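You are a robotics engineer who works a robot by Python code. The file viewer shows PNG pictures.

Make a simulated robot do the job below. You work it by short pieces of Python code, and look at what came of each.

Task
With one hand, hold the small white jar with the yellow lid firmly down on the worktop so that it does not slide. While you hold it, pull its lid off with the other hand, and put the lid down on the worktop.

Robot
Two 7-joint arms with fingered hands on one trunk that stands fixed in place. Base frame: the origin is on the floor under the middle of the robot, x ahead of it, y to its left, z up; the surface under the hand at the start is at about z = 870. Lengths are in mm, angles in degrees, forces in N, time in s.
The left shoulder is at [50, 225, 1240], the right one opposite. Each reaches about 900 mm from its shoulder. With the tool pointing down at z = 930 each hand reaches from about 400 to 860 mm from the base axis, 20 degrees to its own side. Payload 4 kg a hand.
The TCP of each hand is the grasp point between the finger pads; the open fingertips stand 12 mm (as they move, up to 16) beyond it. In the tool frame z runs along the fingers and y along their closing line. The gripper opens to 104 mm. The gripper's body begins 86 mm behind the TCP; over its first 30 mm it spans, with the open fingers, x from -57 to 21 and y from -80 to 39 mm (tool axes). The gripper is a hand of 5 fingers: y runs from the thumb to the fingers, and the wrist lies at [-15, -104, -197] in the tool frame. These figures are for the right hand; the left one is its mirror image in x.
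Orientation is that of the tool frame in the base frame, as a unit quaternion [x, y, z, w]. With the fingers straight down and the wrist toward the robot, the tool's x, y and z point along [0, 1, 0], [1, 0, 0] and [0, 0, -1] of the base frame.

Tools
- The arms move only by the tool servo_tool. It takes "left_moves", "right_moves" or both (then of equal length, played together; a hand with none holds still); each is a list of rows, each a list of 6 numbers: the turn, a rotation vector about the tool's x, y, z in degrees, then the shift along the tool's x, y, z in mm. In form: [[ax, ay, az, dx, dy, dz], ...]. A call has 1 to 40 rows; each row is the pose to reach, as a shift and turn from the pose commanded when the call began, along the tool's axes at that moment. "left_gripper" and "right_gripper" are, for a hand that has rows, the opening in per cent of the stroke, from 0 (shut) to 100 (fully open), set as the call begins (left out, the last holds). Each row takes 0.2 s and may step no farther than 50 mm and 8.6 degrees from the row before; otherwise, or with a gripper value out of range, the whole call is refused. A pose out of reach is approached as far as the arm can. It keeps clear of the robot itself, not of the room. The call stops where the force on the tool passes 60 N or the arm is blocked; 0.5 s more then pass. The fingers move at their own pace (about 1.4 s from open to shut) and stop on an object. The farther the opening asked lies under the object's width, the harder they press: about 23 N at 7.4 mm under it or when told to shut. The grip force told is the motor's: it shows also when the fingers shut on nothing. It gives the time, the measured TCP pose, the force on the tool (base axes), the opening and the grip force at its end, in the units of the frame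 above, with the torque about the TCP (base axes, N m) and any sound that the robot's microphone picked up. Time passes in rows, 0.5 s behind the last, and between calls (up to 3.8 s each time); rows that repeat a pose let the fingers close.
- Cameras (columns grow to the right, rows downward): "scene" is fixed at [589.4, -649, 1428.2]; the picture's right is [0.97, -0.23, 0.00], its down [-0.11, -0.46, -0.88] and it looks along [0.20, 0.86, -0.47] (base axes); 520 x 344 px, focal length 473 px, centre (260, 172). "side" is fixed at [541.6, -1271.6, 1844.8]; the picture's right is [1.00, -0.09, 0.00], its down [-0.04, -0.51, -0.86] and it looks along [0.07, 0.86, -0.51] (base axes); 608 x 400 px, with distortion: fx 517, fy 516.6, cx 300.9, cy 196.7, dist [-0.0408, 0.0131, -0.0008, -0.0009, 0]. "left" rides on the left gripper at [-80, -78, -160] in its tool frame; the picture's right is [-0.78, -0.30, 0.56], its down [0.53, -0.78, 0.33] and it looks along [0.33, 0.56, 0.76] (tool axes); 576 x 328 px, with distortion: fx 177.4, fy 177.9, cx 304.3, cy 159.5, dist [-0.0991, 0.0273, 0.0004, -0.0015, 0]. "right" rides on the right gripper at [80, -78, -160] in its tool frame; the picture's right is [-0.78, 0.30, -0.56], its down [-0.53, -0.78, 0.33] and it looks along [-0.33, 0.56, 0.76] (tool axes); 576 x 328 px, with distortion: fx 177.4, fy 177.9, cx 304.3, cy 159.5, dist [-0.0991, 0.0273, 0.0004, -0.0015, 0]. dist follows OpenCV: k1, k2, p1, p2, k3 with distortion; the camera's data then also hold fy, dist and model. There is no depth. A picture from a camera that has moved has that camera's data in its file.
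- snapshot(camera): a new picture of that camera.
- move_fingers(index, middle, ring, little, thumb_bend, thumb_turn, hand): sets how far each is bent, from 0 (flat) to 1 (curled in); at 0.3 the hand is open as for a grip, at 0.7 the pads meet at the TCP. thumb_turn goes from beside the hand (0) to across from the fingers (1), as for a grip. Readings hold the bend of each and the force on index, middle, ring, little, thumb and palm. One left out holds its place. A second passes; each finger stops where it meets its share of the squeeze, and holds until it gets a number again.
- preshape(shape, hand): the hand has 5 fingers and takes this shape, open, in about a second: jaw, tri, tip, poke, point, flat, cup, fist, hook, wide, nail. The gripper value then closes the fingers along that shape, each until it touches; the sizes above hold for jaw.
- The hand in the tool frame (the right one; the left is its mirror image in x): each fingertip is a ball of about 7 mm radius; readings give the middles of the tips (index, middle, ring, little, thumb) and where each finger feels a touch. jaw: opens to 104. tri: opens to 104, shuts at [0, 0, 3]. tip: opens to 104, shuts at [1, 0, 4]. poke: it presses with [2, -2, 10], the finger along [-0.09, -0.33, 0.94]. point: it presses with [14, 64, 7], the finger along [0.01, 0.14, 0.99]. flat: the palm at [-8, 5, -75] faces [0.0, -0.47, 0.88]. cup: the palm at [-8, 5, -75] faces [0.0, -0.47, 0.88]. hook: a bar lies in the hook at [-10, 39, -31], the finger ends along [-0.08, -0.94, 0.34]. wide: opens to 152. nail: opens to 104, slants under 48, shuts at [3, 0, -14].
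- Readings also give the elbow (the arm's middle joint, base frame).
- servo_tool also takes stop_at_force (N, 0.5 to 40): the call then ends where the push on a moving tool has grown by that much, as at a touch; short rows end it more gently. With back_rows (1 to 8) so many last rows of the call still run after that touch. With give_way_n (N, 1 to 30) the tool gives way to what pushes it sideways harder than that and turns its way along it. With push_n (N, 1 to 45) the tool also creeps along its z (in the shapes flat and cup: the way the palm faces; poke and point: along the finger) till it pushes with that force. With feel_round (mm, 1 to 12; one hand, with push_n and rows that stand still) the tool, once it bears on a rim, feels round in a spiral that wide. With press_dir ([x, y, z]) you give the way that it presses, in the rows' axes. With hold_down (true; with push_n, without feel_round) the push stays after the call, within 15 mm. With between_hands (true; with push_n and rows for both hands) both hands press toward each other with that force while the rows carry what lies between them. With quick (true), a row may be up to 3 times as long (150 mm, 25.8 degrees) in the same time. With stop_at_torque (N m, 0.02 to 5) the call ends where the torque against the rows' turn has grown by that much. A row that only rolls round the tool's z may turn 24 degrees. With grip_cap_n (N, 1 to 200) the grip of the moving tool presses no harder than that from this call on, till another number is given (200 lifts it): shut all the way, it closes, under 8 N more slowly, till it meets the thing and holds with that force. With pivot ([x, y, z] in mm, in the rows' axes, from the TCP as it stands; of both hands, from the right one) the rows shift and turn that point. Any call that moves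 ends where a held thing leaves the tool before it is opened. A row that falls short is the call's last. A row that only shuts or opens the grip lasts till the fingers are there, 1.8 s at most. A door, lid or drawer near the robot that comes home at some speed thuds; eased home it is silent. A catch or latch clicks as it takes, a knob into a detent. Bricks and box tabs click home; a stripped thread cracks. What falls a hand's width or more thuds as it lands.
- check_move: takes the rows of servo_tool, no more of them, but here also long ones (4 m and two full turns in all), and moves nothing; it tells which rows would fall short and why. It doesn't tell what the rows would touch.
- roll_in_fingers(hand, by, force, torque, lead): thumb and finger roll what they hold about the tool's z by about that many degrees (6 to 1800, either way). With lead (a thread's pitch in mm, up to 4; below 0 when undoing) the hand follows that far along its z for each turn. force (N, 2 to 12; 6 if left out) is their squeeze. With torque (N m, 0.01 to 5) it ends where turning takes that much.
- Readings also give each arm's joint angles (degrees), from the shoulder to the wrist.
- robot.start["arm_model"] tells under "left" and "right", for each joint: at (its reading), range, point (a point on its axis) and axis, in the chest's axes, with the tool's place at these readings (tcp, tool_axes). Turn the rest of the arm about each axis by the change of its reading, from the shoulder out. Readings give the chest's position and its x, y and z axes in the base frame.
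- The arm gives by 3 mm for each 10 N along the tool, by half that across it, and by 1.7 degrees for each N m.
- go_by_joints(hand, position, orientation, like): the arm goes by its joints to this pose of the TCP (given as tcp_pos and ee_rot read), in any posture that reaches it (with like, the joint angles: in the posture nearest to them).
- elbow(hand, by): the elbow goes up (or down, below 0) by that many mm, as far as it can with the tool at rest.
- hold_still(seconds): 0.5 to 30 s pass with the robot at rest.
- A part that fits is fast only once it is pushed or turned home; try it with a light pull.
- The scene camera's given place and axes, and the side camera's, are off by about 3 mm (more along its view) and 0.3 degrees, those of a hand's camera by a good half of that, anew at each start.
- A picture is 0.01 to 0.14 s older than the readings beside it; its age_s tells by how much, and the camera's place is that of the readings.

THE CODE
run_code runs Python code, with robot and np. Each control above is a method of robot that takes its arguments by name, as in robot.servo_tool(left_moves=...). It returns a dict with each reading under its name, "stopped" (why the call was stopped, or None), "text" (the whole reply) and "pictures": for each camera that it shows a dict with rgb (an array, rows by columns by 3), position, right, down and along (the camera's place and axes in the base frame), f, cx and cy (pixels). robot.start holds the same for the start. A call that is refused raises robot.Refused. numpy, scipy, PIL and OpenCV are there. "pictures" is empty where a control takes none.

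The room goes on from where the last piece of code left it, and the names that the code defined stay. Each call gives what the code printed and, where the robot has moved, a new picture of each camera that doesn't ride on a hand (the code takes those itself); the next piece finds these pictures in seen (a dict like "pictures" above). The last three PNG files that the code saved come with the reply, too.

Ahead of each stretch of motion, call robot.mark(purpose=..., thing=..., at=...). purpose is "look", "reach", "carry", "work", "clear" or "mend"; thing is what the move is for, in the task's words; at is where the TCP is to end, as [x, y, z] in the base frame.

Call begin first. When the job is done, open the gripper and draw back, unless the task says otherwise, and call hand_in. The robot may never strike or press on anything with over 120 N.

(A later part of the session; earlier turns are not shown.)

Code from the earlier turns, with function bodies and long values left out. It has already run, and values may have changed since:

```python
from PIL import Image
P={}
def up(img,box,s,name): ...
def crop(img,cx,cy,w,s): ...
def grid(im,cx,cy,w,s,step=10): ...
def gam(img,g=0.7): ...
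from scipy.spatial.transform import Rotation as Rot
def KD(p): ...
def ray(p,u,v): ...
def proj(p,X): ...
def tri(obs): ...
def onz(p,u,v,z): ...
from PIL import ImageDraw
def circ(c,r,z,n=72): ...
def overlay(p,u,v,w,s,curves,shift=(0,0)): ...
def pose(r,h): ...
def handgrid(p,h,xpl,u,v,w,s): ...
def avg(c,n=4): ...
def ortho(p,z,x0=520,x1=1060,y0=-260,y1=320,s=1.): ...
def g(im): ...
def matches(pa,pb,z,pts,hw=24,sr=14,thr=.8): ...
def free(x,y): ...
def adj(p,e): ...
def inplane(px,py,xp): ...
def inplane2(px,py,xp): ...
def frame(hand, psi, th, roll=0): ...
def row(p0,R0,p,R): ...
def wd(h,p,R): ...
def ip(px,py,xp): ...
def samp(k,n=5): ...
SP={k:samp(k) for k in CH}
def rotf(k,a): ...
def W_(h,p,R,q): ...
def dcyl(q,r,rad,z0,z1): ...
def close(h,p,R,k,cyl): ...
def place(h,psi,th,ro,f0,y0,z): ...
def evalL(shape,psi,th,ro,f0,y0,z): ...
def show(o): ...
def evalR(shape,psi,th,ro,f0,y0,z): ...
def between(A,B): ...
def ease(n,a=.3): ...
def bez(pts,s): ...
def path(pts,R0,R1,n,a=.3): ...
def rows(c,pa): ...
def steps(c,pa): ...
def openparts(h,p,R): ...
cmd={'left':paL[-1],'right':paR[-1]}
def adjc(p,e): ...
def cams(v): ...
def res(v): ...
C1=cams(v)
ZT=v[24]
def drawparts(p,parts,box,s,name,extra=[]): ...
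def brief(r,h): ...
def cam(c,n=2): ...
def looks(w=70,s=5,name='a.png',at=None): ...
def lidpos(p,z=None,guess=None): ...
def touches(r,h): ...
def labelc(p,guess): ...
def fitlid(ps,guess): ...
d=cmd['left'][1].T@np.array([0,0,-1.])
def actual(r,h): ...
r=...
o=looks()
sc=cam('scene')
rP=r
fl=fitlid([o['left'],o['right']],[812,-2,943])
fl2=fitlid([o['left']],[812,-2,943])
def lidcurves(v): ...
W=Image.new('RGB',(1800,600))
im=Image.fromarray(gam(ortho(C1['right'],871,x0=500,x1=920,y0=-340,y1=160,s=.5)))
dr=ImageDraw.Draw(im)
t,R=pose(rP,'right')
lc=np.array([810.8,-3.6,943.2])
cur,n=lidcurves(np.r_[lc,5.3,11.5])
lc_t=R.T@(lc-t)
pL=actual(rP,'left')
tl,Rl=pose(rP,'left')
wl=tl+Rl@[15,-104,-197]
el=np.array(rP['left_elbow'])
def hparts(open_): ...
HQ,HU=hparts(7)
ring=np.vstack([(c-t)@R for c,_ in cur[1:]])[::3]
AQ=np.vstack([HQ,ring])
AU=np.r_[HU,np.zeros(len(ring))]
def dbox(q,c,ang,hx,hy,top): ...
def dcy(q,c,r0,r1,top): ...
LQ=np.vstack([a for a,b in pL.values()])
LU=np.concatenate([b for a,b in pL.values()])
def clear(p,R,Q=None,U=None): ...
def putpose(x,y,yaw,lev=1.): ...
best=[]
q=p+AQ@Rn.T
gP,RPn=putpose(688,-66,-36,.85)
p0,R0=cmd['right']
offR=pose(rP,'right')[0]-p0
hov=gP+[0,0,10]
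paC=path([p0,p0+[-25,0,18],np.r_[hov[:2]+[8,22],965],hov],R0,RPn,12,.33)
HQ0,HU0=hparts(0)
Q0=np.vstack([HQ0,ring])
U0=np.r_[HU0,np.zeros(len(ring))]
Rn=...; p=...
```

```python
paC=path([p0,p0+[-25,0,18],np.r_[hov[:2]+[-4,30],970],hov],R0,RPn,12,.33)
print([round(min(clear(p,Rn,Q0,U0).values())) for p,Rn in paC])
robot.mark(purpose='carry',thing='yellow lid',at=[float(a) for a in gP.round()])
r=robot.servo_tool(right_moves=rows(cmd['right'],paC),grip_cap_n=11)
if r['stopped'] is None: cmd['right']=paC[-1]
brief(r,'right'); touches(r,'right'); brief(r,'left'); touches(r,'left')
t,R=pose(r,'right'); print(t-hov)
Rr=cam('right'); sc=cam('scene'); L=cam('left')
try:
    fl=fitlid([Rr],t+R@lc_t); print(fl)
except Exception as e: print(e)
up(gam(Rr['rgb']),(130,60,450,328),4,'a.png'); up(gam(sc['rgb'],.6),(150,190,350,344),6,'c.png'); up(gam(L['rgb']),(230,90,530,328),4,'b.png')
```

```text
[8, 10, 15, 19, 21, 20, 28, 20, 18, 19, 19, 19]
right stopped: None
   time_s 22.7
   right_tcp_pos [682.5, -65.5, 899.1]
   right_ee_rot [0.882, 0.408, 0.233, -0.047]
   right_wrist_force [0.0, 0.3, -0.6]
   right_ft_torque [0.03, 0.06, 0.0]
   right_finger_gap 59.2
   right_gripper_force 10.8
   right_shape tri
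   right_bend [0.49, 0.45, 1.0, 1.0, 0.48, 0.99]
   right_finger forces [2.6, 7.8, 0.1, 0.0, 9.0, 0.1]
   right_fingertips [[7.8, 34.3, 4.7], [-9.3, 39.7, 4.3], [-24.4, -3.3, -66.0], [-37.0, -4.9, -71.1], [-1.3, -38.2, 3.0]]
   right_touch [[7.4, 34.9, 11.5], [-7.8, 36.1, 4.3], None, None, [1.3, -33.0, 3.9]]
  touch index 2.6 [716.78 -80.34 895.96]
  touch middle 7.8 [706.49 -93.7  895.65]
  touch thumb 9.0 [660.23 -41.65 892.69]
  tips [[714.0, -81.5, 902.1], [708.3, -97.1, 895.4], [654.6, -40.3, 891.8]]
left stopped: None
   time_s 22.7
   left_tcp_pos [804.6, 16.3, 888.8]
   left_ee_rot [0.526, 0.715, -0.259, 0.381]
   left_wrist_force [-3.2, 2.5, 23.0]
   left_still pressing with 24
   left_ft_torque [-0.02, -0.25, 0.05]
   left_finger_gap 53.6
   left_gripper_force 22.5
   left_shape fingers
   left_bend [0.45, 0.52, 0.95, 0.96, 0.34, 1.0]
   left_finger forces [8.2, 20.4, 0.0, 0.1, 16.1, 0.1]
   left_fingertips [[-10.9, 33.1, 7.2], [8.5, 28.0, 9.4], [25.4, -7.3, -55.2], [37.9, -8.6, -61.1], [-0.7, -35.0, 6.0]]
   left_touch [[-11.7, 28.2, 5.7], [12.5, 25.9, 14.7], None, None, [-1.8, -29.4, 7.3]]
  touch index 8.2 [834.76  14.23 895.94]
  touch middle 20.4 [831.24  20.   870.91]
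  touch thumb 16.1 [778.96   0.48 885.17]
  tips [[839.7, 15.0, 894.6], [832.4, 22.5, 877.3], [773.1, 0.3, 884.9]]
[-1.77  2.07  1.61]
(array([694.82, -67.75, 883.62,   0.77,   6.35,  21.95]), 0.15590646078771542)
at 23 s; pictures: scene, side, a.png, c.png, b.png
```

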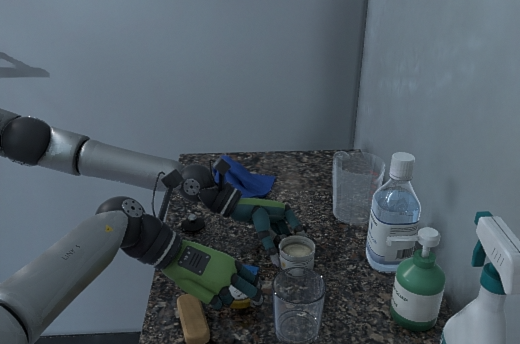

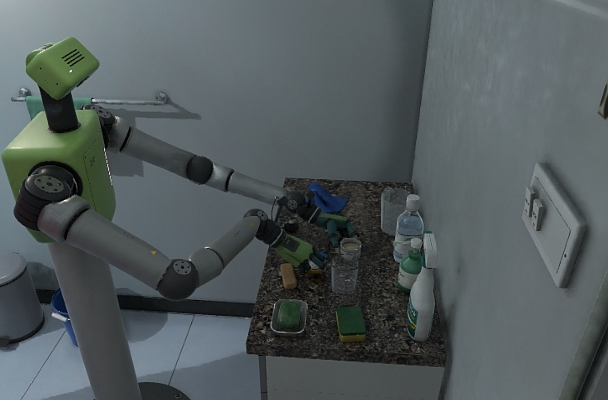

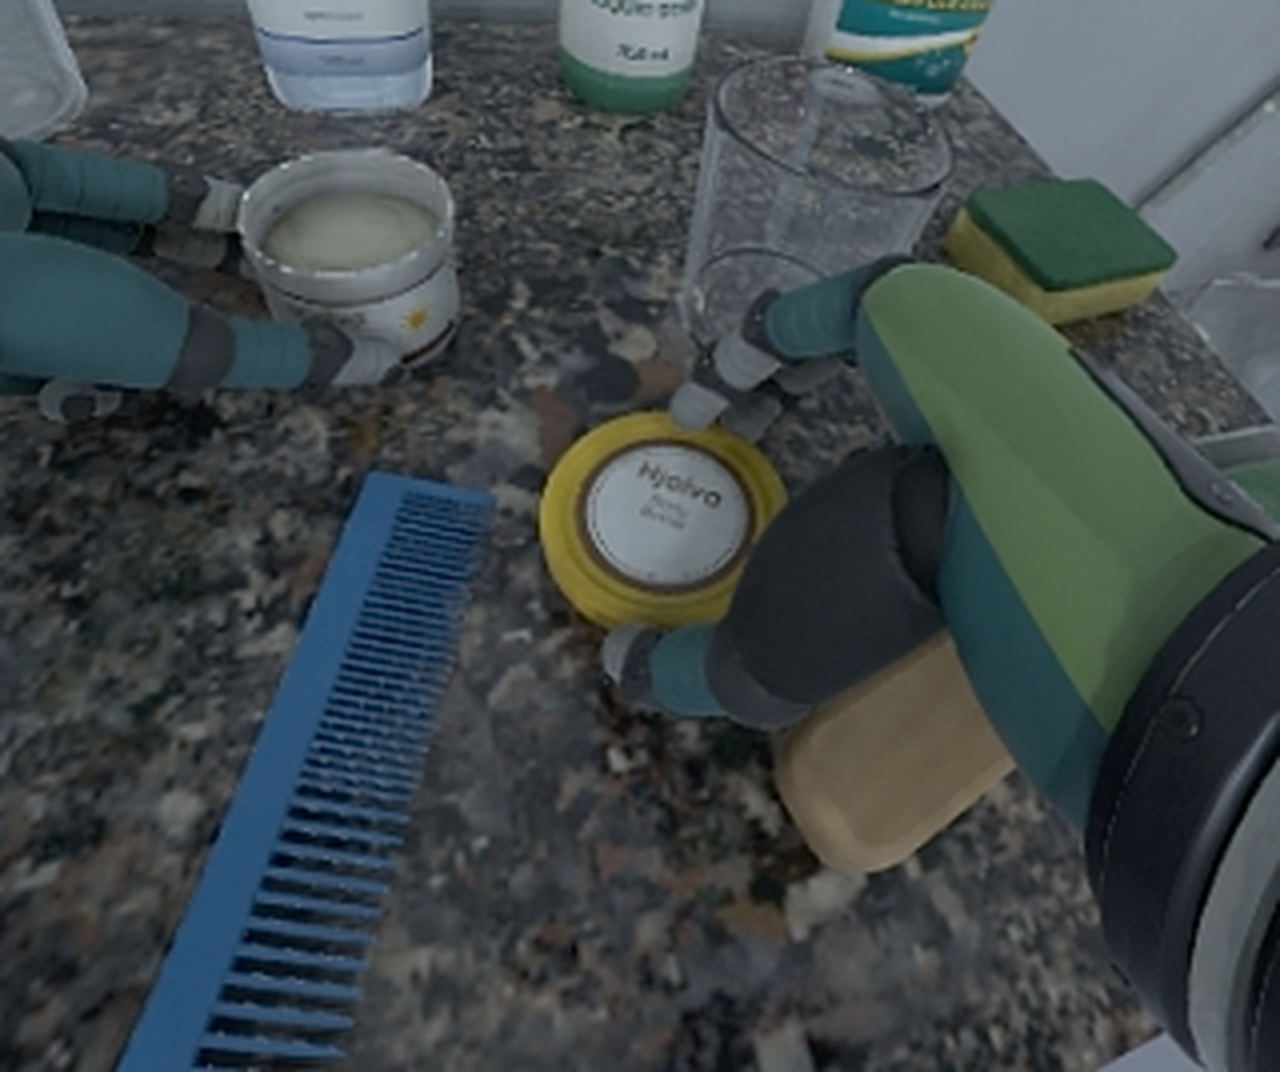

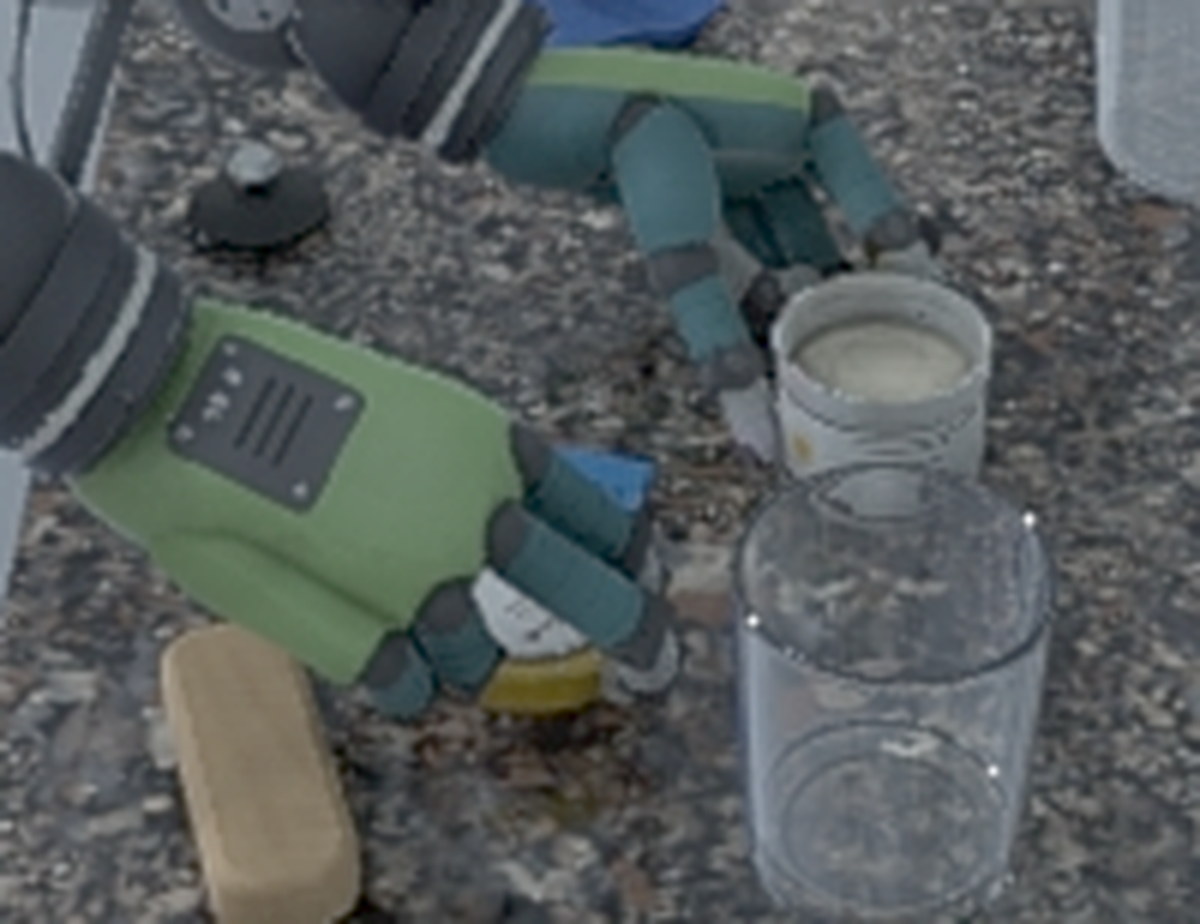

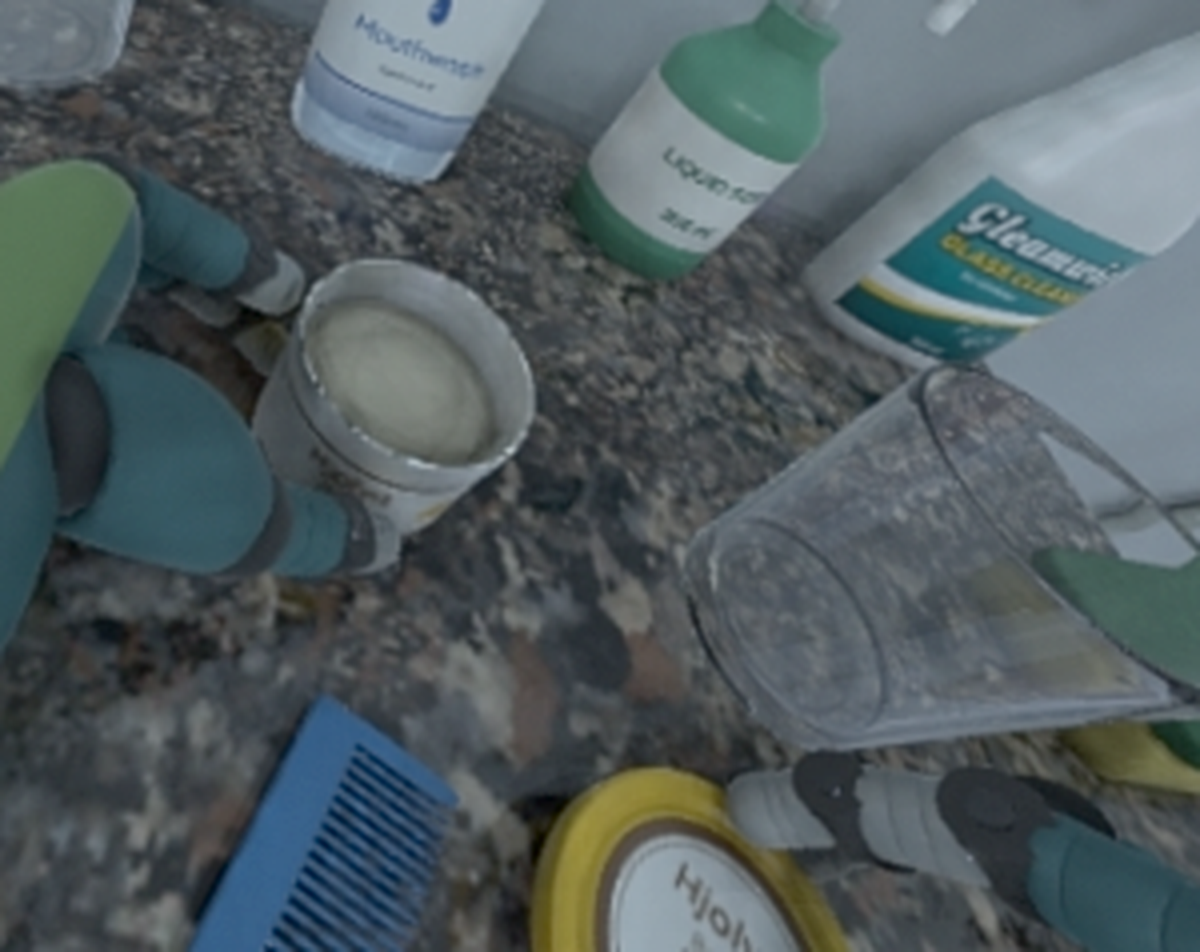

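```python
p0=cmd['right'][0]
pa=[(p0+[1,-1,-z],RPn) for z in (4,8,11,13.5,15.5,17.5,19.5)]
r=robot.servo_tool(right_moves=rows(cmd['right'],pa),stop_at_force=2)
brief(r,'right'); touches(r,'right'); print(r['left_wrist_force'],r.get('left_still pressing with'))
Rr=cam('right'); sc=cam('scene'); L=cam('left')
up(gam(Rr['rgb']),(220,130,380,260),7,'a.png'); up(gam(sc['rgb'],.6),(190,260,300,344),9,'c.png'); up(gam(L['rgb']),(320,250,480,328),7,'b.png')
```

```text
right stopped: stopped in row 5 (right hand): the force on the tool changed by as much as was asked; the commanded pose now lies on the row's line, as far along as the tool got
   time_s 24.2
   right_tcp_pos [684.9, -68.5, 886.7]
   right_ee_rot [0.881, 0.408, 0.232, -0.047]
   right_wrist_force [-0.4, 1.2, 0.8]
   right_ft_torque [0.01, 0.05, -0.04]
   right_finger_gap 59.2
   right_gripper_force 10.5
   right_shape tri
   right_bend [0.49, 0.45, 1.0, 1.0, 0.48, 1.0]
   right_finger forces [2.5, 8.3, 0.0, 0.0, 10.5, 0.0]
   right_fingertips [[7.8, 34.3, 4.7], [-8.8, 39.4, 3.8], [-24.4, -3.3, -66.0], [-37.0, -4.9, -71.1], [-1.3, -38.2, 3.0]]
   right_touch [[7.9, 34.5, 9.8], [-7.0, 35.5, 4.4], None, None, [0.7, -34.2, 4.9]]
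   stopped in row 5 (right hand) the force on the tool changed by as much as was asked; the commanded pose now lies on the row's line, as far along as the tool got
  touch index 2.5 [718.54 -83.16 885.22]
  touch middle 8.3 [708.95 -95.7  883.45]
  touch thumb 10.5 [661.74 -44.03 879.02]
  tips [[716.4, -84.5, 889.7], [710.6, -99.7, 883.6], [657.0, -43.3, 879.4]]
[-4.1, 1.5, 22.6] 24
at 24 s; pictures: scene, side, a.png, c.png, b.png
```

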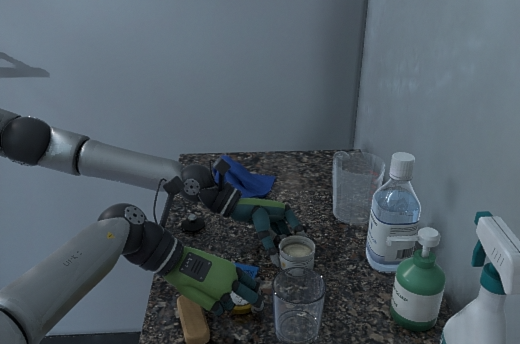

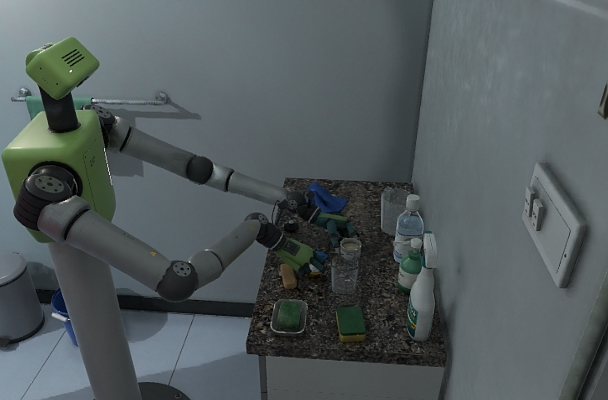

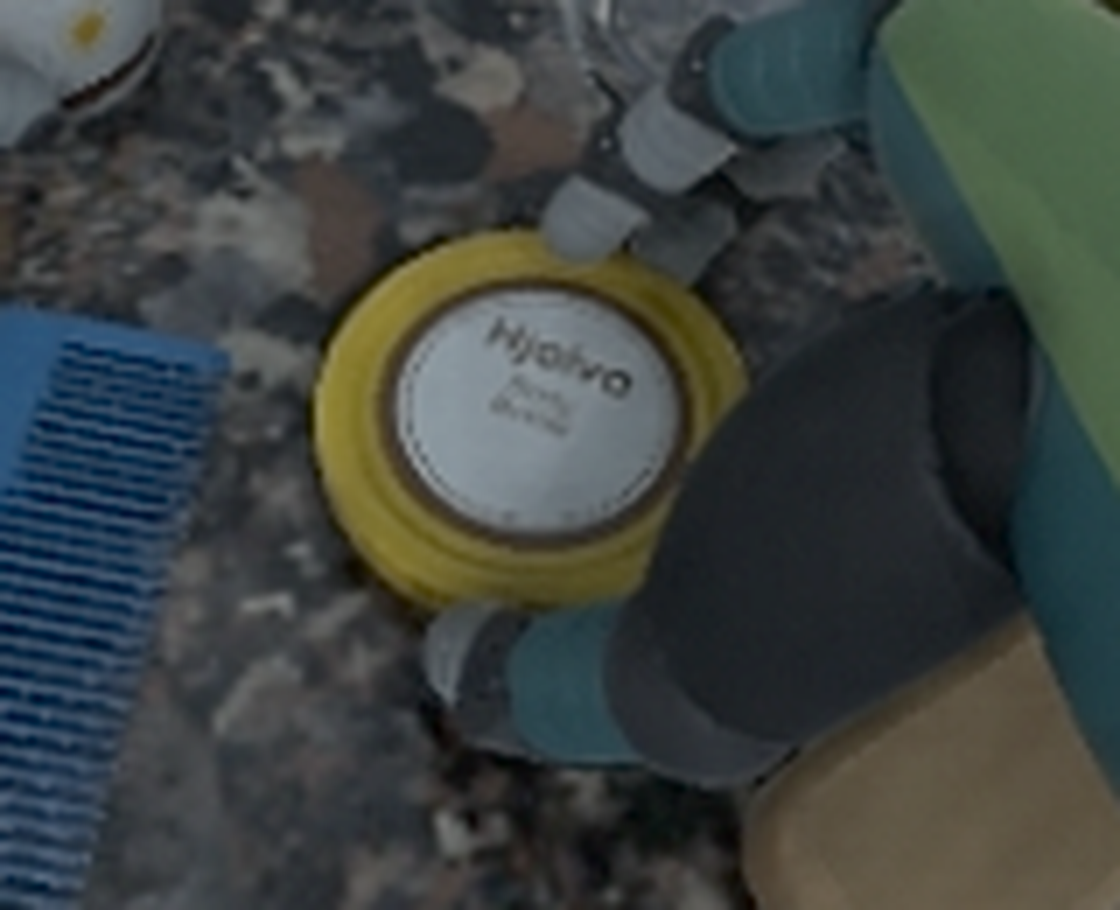

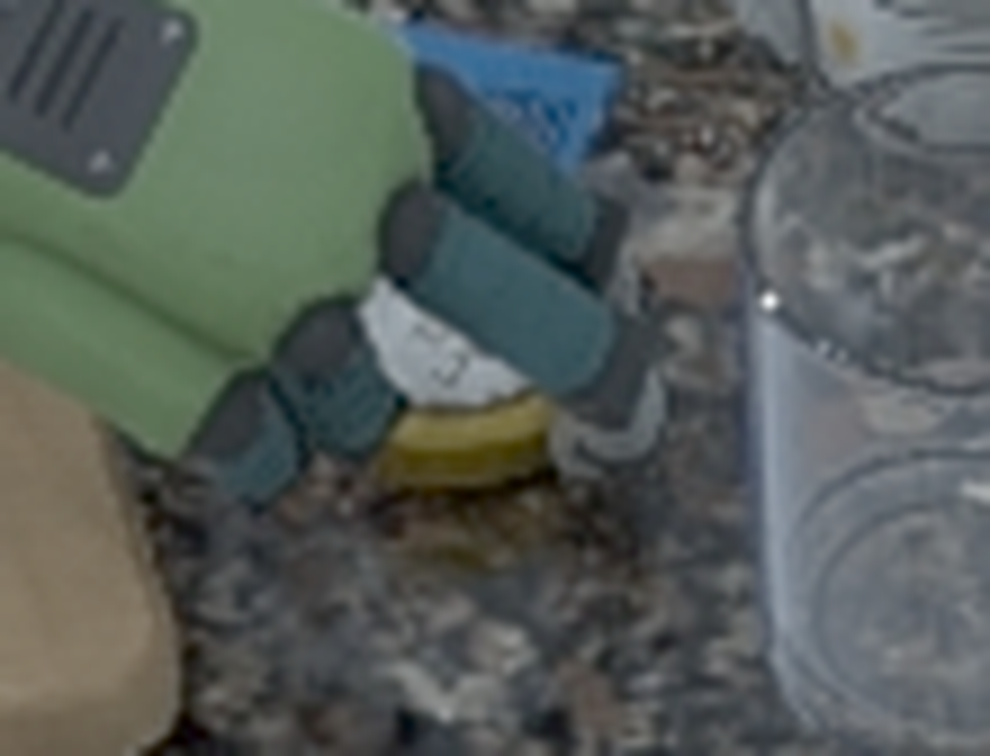

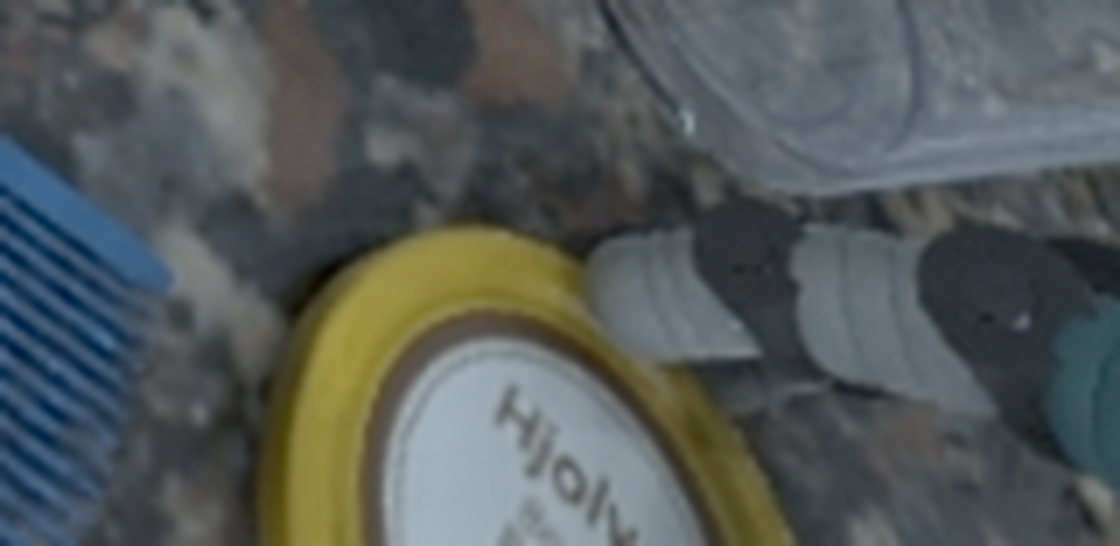

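```python
t,R=pose(r,'right'); c0=(t,R)
end=t+np.array([-60,-50,130])
pa=[(t+[0,0,.5],R),(t+[0,0,1],R),(t+[0,0,2],R)]+path([t+[0,0,2],t+[-4,-2,60],end],R,R,8,.4)
print([round(min(clear(p,Rn,HQ,HU).values())) for p,Rn in pa],steps(c0,pa))
robot.mark(purpose='clear',thing='yellow lid',at=[float(a) for a in end.round()])
r=robot.servo_tool(right_moves=rows(c0,pa),right_gripper=78); cmd['right']=pa[-1]
brief(r,'right'); brief(r,'left'); touches(r,'left')
Rr=cam('right'); sc=cam('scene'); L=cam('left')
try: print(fitlid([Rr],[688,-68,879]))
except Exception as e: print(e)
up(gam(Rr['rgb']),(130,60,450,328),4,'a.png'); up(gam(sc['rgb'],.6),(150,190,350,344),6,'c.png')
```

```text
[13, 13, 14, 15, 15, 17, 22, 36, 58, 73, 78] (np.float64(32.2240115865721), np.float64(3.95302226966547e-16))
right stopped: None
   time_s 27.6
   right_tcp_pos [624.9, -117.3, 1017.8]
   right_ee_rot [0.882, 0.408, 0.232, -0.047]
   right_wrist_force [-0.5, 0.2, 0.2]
   right_ft_torque [-0.03, 0.0, 0.01]
   right_finger_gap 79.5
   right_gripper_force 0.0
   right_shape tri
   right_bend [0.39, 0.39, 0.95, 0.96, 0.41, 0.99]
   right_finger forces [0.0, 0.0, 0.0, 0.1, 0.0, 0.0]
   right_fingertips [[8.9, 46.9, 5.1], [-7.9, 49.1, 4.0], [-24.7, -6.6, -55.3], [-36.8, -8.0, -62.2], [-0.1, -49.0, 3.3]]
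left stopped: None
   time_s 27.6
   left_tcp_pos [804.6, 16.4, 888.8]
   left_ee_rot [0.526, 0.715, -0.259, 0.381]
   left_wrist_force [-2.8, 2.7, 22.7]
   left_still pressing with 24
   left_ft_torque [-0.01, -0.25, 0.02]
   left_finger_gap 53.6
   left_gripper_force 22.9
   left_shape fingers
   left_bend [0.45, 0.51, 0.95, 0.96, 0.34, 1.0]
   left_finger forces [8.3, 20.7, 0.0, 0.0, 15.9, 0.0]
   left_fingertips [[-10.9, 33.1, 7.2], [8.5, 28.0, 9.4], [25.4, -7.3, -55.2], [37.9, -8.6, -61.1], [-0.7, -35.0, 6.0]]
   left_touch [[-11.5, 28.2, 5.4], [12.8, 28.1, 15.4], None, None, [-1.7, -29.4, 6.8]]
  touch index 8.3 [834.64  14.67 895.95]
  touch middle 20.7 [833.47  20.41 870.33]
  touch thumb 15.9 [778.81   1.02 885.38]
  tips [[839.7, 15.1, 894.6], [832.4, 22.6, 877.3], [773.1, 0.4, 884.9]]
(array([692.08, -66.57, 875.64,  -0.34,   1.48,  21.95]), 0.1606938916469582)
at 28 s; pictures: scene, side, a.png, c.png
```

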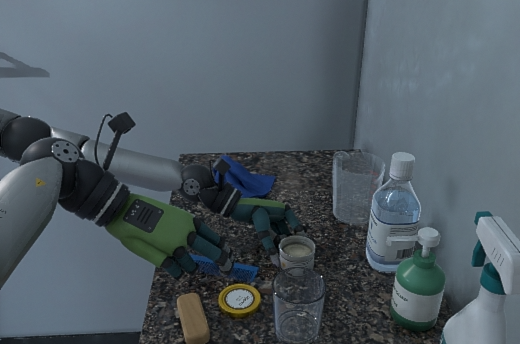

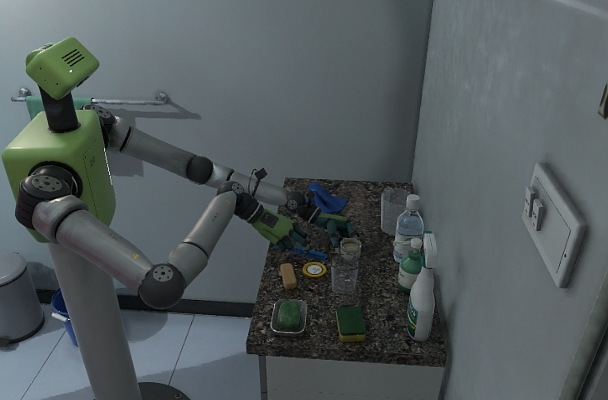

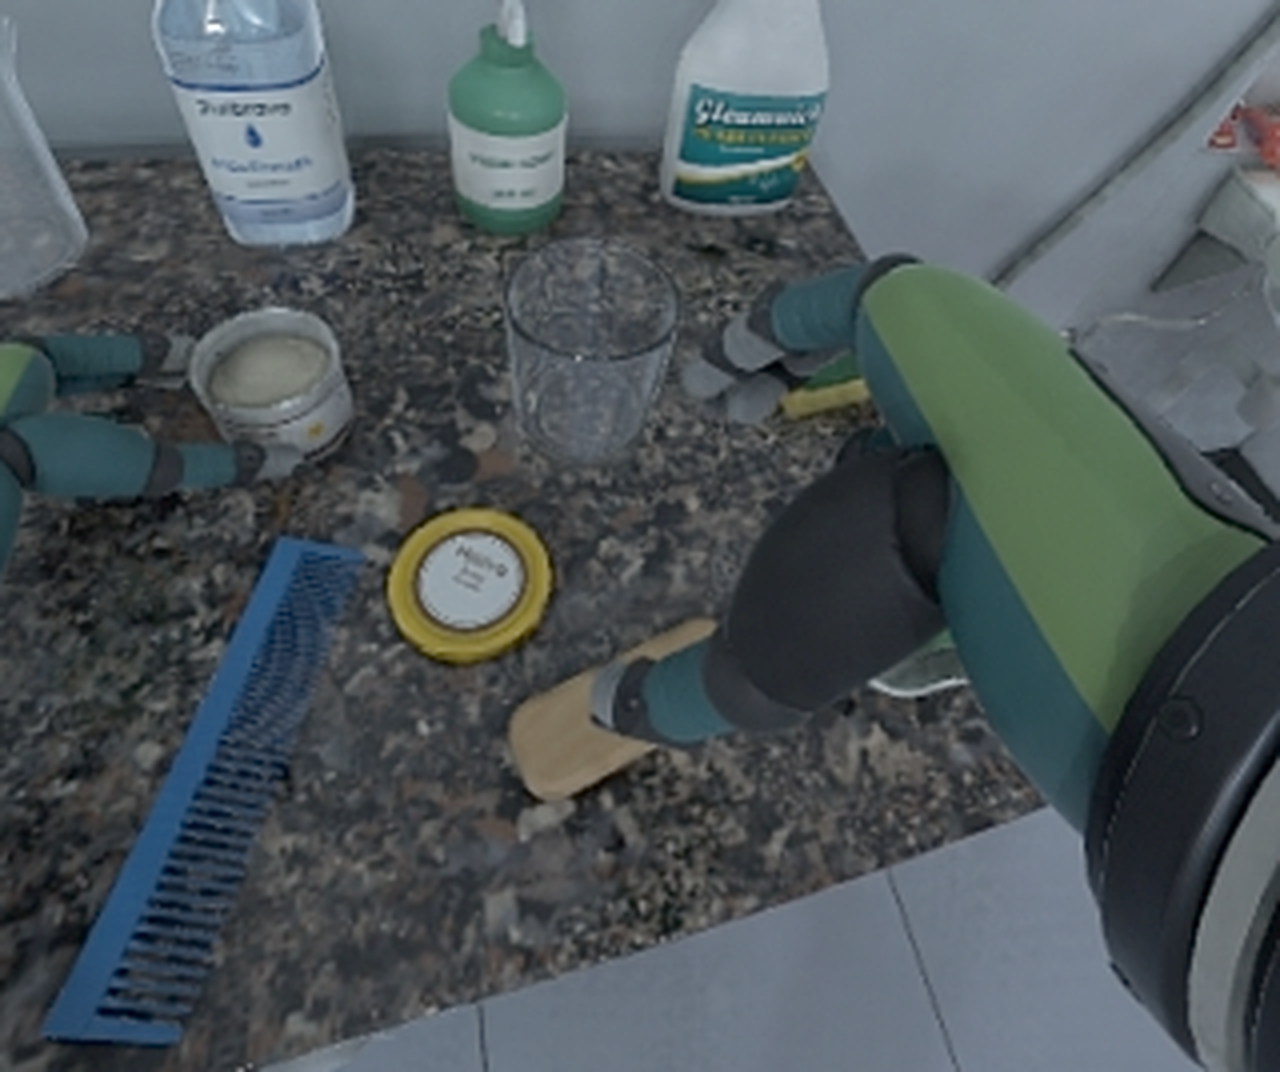

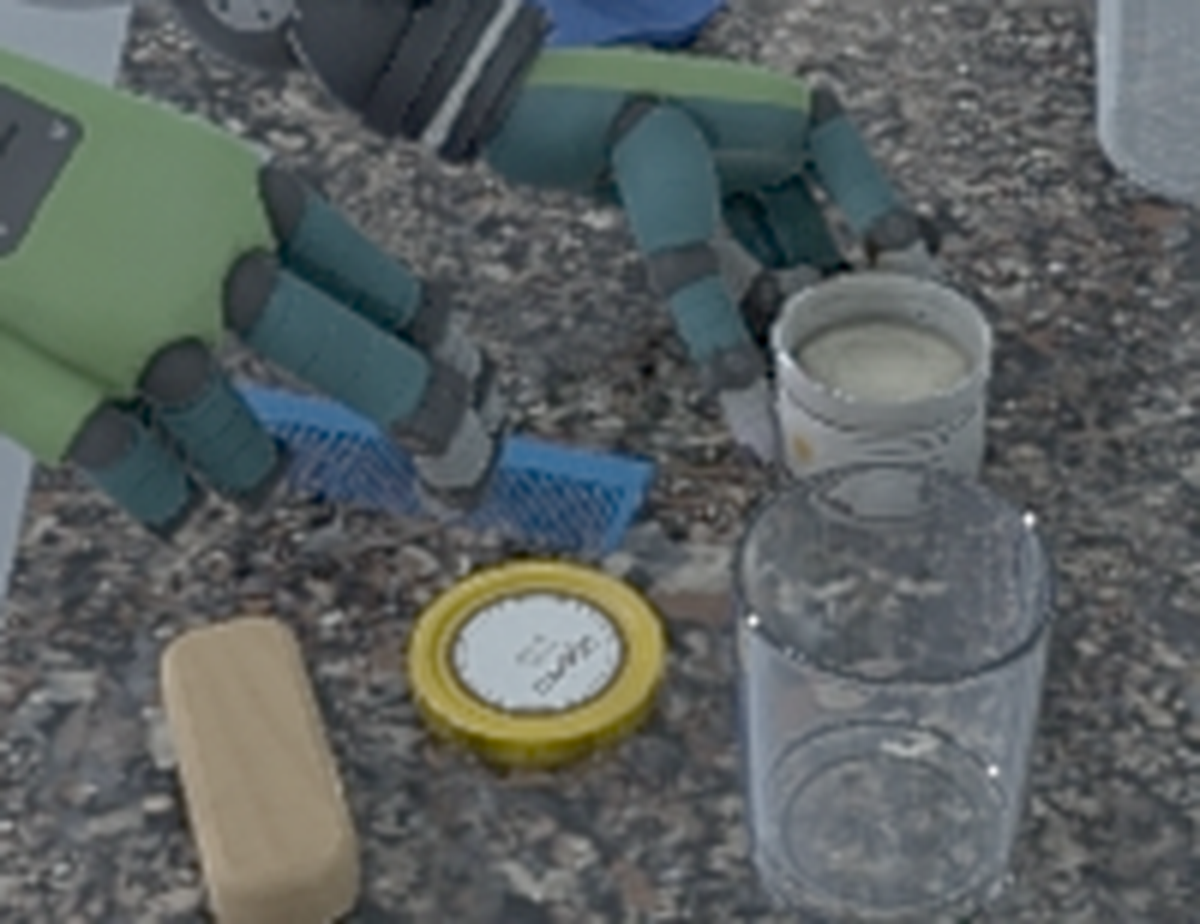

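```python
robot.mark(purpose='clear',thing='small white jar',at=[745,150,1020])
r=robot.servo_tool(left_moves=[[0,0,0,0,0,0]]*4,push_n=3,press_dir=[float(a) for a in d])
brief(r,'left'); touches(r,'left')
r=robot.move_fingers(hand='left',index=0.34,middle=0.34,thumb_bend=0.34)
brief(r,'left'); touches(r,'left')
o=looks(); sc=cam('scene'); up(gam(sc['rgb'],.6),(150,190,350,344),6,'c.png')
```

```text
left stopped: None
   time_s 28.8
   left_tcp_pos [803.0, 15.3, 892.4]
   left_ee_rot [0.525, 0.72, -0.262, 0.372]
   left_wrist_force [1.8, -0.1, 5.4]
   left_mean force [0.79, 0.5, 10.18]
   left_ft_torque [0.0, -0.02, 0.03]
   left_finger_gap 53.2
   left_gripper_force 15.9
   left_shape fingers
   left_bend [0.44, 0.5, 0.95, 0.96, 0.34, 1.0]
   left_finger forces [10.4, 7.6, 0.1, 0.0, 14.2, 0.0]
   left_fingertips [[-10.1, 33.1, 8.2], [10.7, 28.6, 10.2], [25.4, -7.3, -55.2], [37.9, -8.6, -61.1], [1.7, -34.0, 6.0]]
   left_touch [[-11.5, 29.3, 5.9], [11.4, 26.5, 11.6], None, None, [1.2, -29.0, 7.0]]
  touch index 10.4 [834.36  13.48 898.64]
  touch middle 7.6 [829.22  21.06 876.72]
  touch thumb 14.2 [777.07   1.55 886.94]
  tips [[838.3, 13.7, 896.2], [831.0, 22.4, 878.1], [772.0, 1.0, 887.1]]
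left stopped: None
   time_s 30.1
   left_tcp_pos [802.0, 15.6, 891.1]
   left_ee_rot [0.527, 0.719, -0.26, 0.371]
   left_wrist_force [-1.1, -0.9, 4.2]
   left_mean force [-0.37, -0.51, 4.08]
   left_ft_torque [0.08, -0.23, 0.02]
   left_finger_gap 88.5
   left_gripper_force 2.2
   left_shape fingers
   left_bend [0.36, 0.34, 0.95, 0.96, 0.34, 1.0]
   left_finger forces [0.1, 3.9, 0.0, 0.0, 0.0, 0.0]
   left_fingertips [[-7.9, 48.2, 6.4], [13.3, 53.9, 5.2], [25.4, -7.3, -55.2], [37.9, -8.6, -61.1], [6.9, -53.7, 1.7]]
   left_touch [None, [17.1, 54.7, 14.5], None, None, None]
  touch middle 3.9 [854.88  31.09 869.68]
  tips [[850.8, 21.1, 894.5], [852.3, 35.8, 878.2], [750.2, 1.6, 883.6]]
at 30 s; pictures: scene, side, a.png, c.png
```

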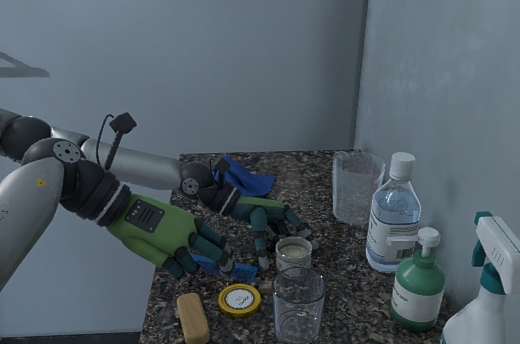

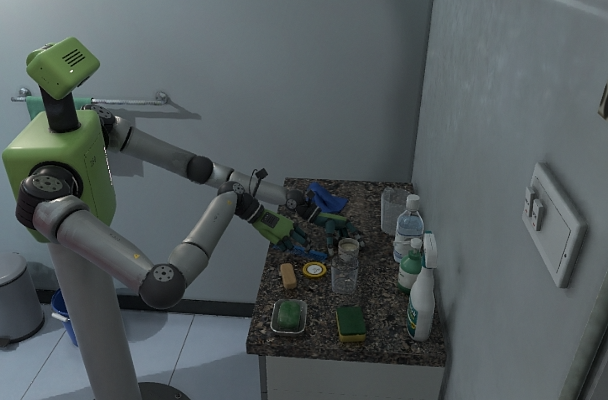

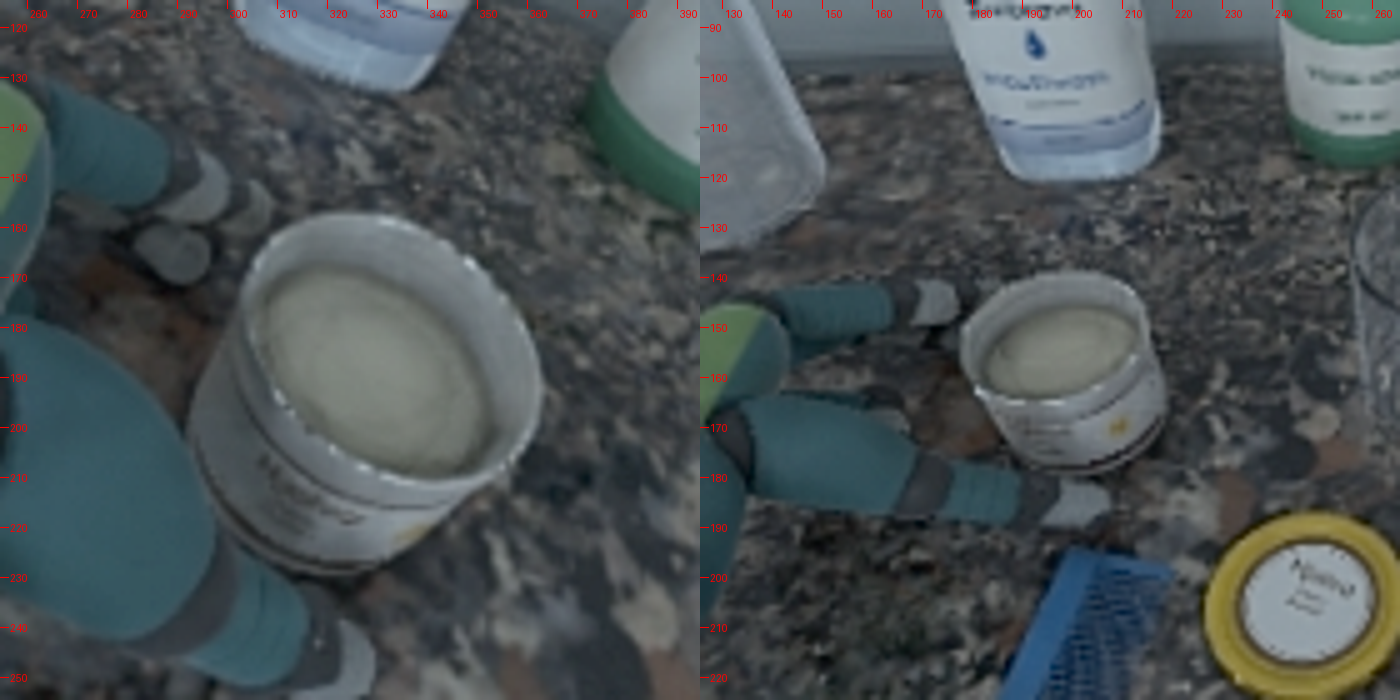

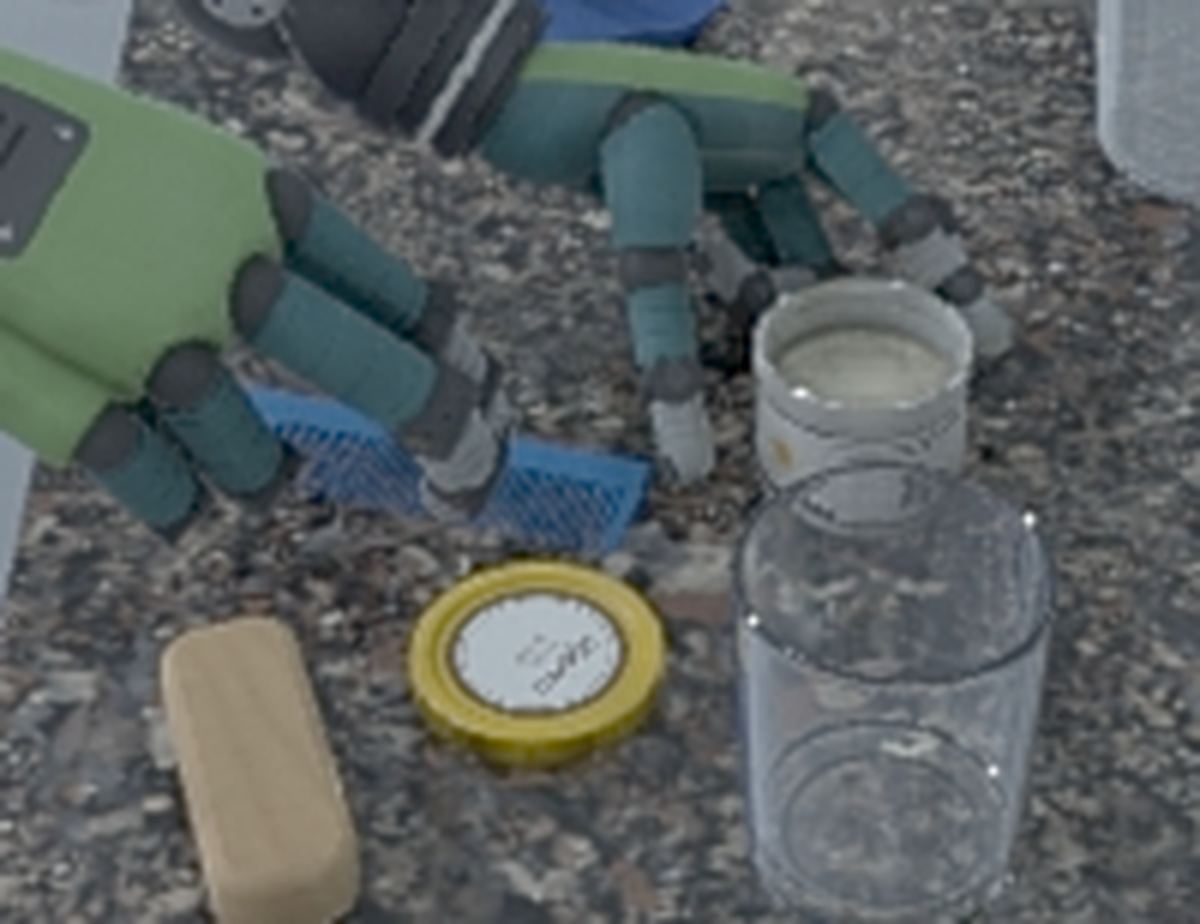

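```python
t,R=pose(r,'left'); c0=(t,R)
end=np.array([735,165,1030.])
pa=path([t,t-R[:,2]*70+[0,0,12],end],R,R,10,.35)
A=actual(r,'left'); q0=np.vstack([a for a,b in A.values()])-t; u0=np.concatenate([b for a,b in A.values()])
print([round(float((dcy(p+q0,[802,-3.5],32,33,921)-u0).min())) for p,_ in pa],steps(c0,pa))
ck=robot.check_move(left_moves=rows(c0,pa)); print(ck['text'].split('\n')[0])
robot.mark(purpose='clear',thing='small white jar',at=[float(a) for a in end])
r=robot.servo_tool(left_moves=rows(c0,pa)); brief(r,'left'); brief(r,'right')
sc=cam('scene',3); sd=cam('side',3); Rr=cam('right'); L=cam('left')
W=Image.new('RGB',(1170,1284))
for i,p in enumerate([P['scene'],sc]): W.paste(Image.fromarray(gam(p['rgb'])).crop((130,130,520,344)).resize((1170,642),Image.LANCZOS),(0,642*i))
W.save('a.png')
W=Image.new('RGB',(1500,720))
for i,p in enumerate([P['side'],sd]): W.paste(Image.fromarray(gam(p['rgb'])).crop((220,140,470,380)).resize((750,720),Image.LANCZOS),(750*i,0))
W.save('b.png')
u,vv=np.round(proj(Rr,np.array([802,-2,895.]))[0]).astype(int); W=Image.new('RGB',(1280,640))
cur=[(circ([802,-2],32.5,919),'red'),(circ([802,-2],31,ZT),'cyan')]
W.paste(overlay(Rr,u,vv,32,10,cur),(0,0)); W.paste(overlay(sc,293,256,32,10,cur),(640,0)); W.save('c.png')
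```

```text
[10, 13, 22, 37, 62, 91, 124, 154, 170, 175] (np.float64(35.92741823406491), np.float64(0.0))
every row is in reach
left stopped: None
   time_s 32.4
   left_tcp_pos [736.7, 164.3, 1028.2]
   left_ee_rot [0.525, 0.722, -0.261, 0.367]
   left_wrist_force [-0.4, -0.9, -0.1]
   left_ft_torque [0.0, 0.02, -0.02]
   left_finger_gap 95.0
   left_gripper_force 0.1
   left_shape fingers
   left_bend [0.32, 0.32, 0.95, 0.96, 0.34, 1.0]
   left_finger forces [0.0, 0.0, 0.0, 0.0, 0.0, 0.1]
   left_fingertips [[-6.1, 55.5, 4.1], [6.8, 54.9, 7.4], [25.4, -7.3, -55.2], [37.9, -8.6, -61.1], [6.9, -53.7, 1.7]]
right stopped: None
   time_s 32.4
   right_tcp_pos [626.2, -117.3, 1015.7]
   right_ee_rot [0.882, 0.408, 0.232, -0.047]
   right_wrist_force [0.3, 0.8, 0.1]
   right_ft_torque [-0.02, 0.05, 0.0]
   right_finger_gap 79.5
   right_gripper_force 0.1
   right_shape tri
   right_bend [0.39, 0.39, 0.95, 0.96, 0.41, 0.99]
   right_finger forces [0.0, 0.0, 0.0, 0.0, 0.0, 0.1]
   right_fingertips [[8.9, 46.9, 5.1], [-7.9, 49.1, 4.0], [-24.7, -6.6, -55.3], [-36.8, -8.0, -62.2], [-0.1, -49.0, 3.3]]
at 32 s; pictures: scene, side, a.png, b.png, c.png
```

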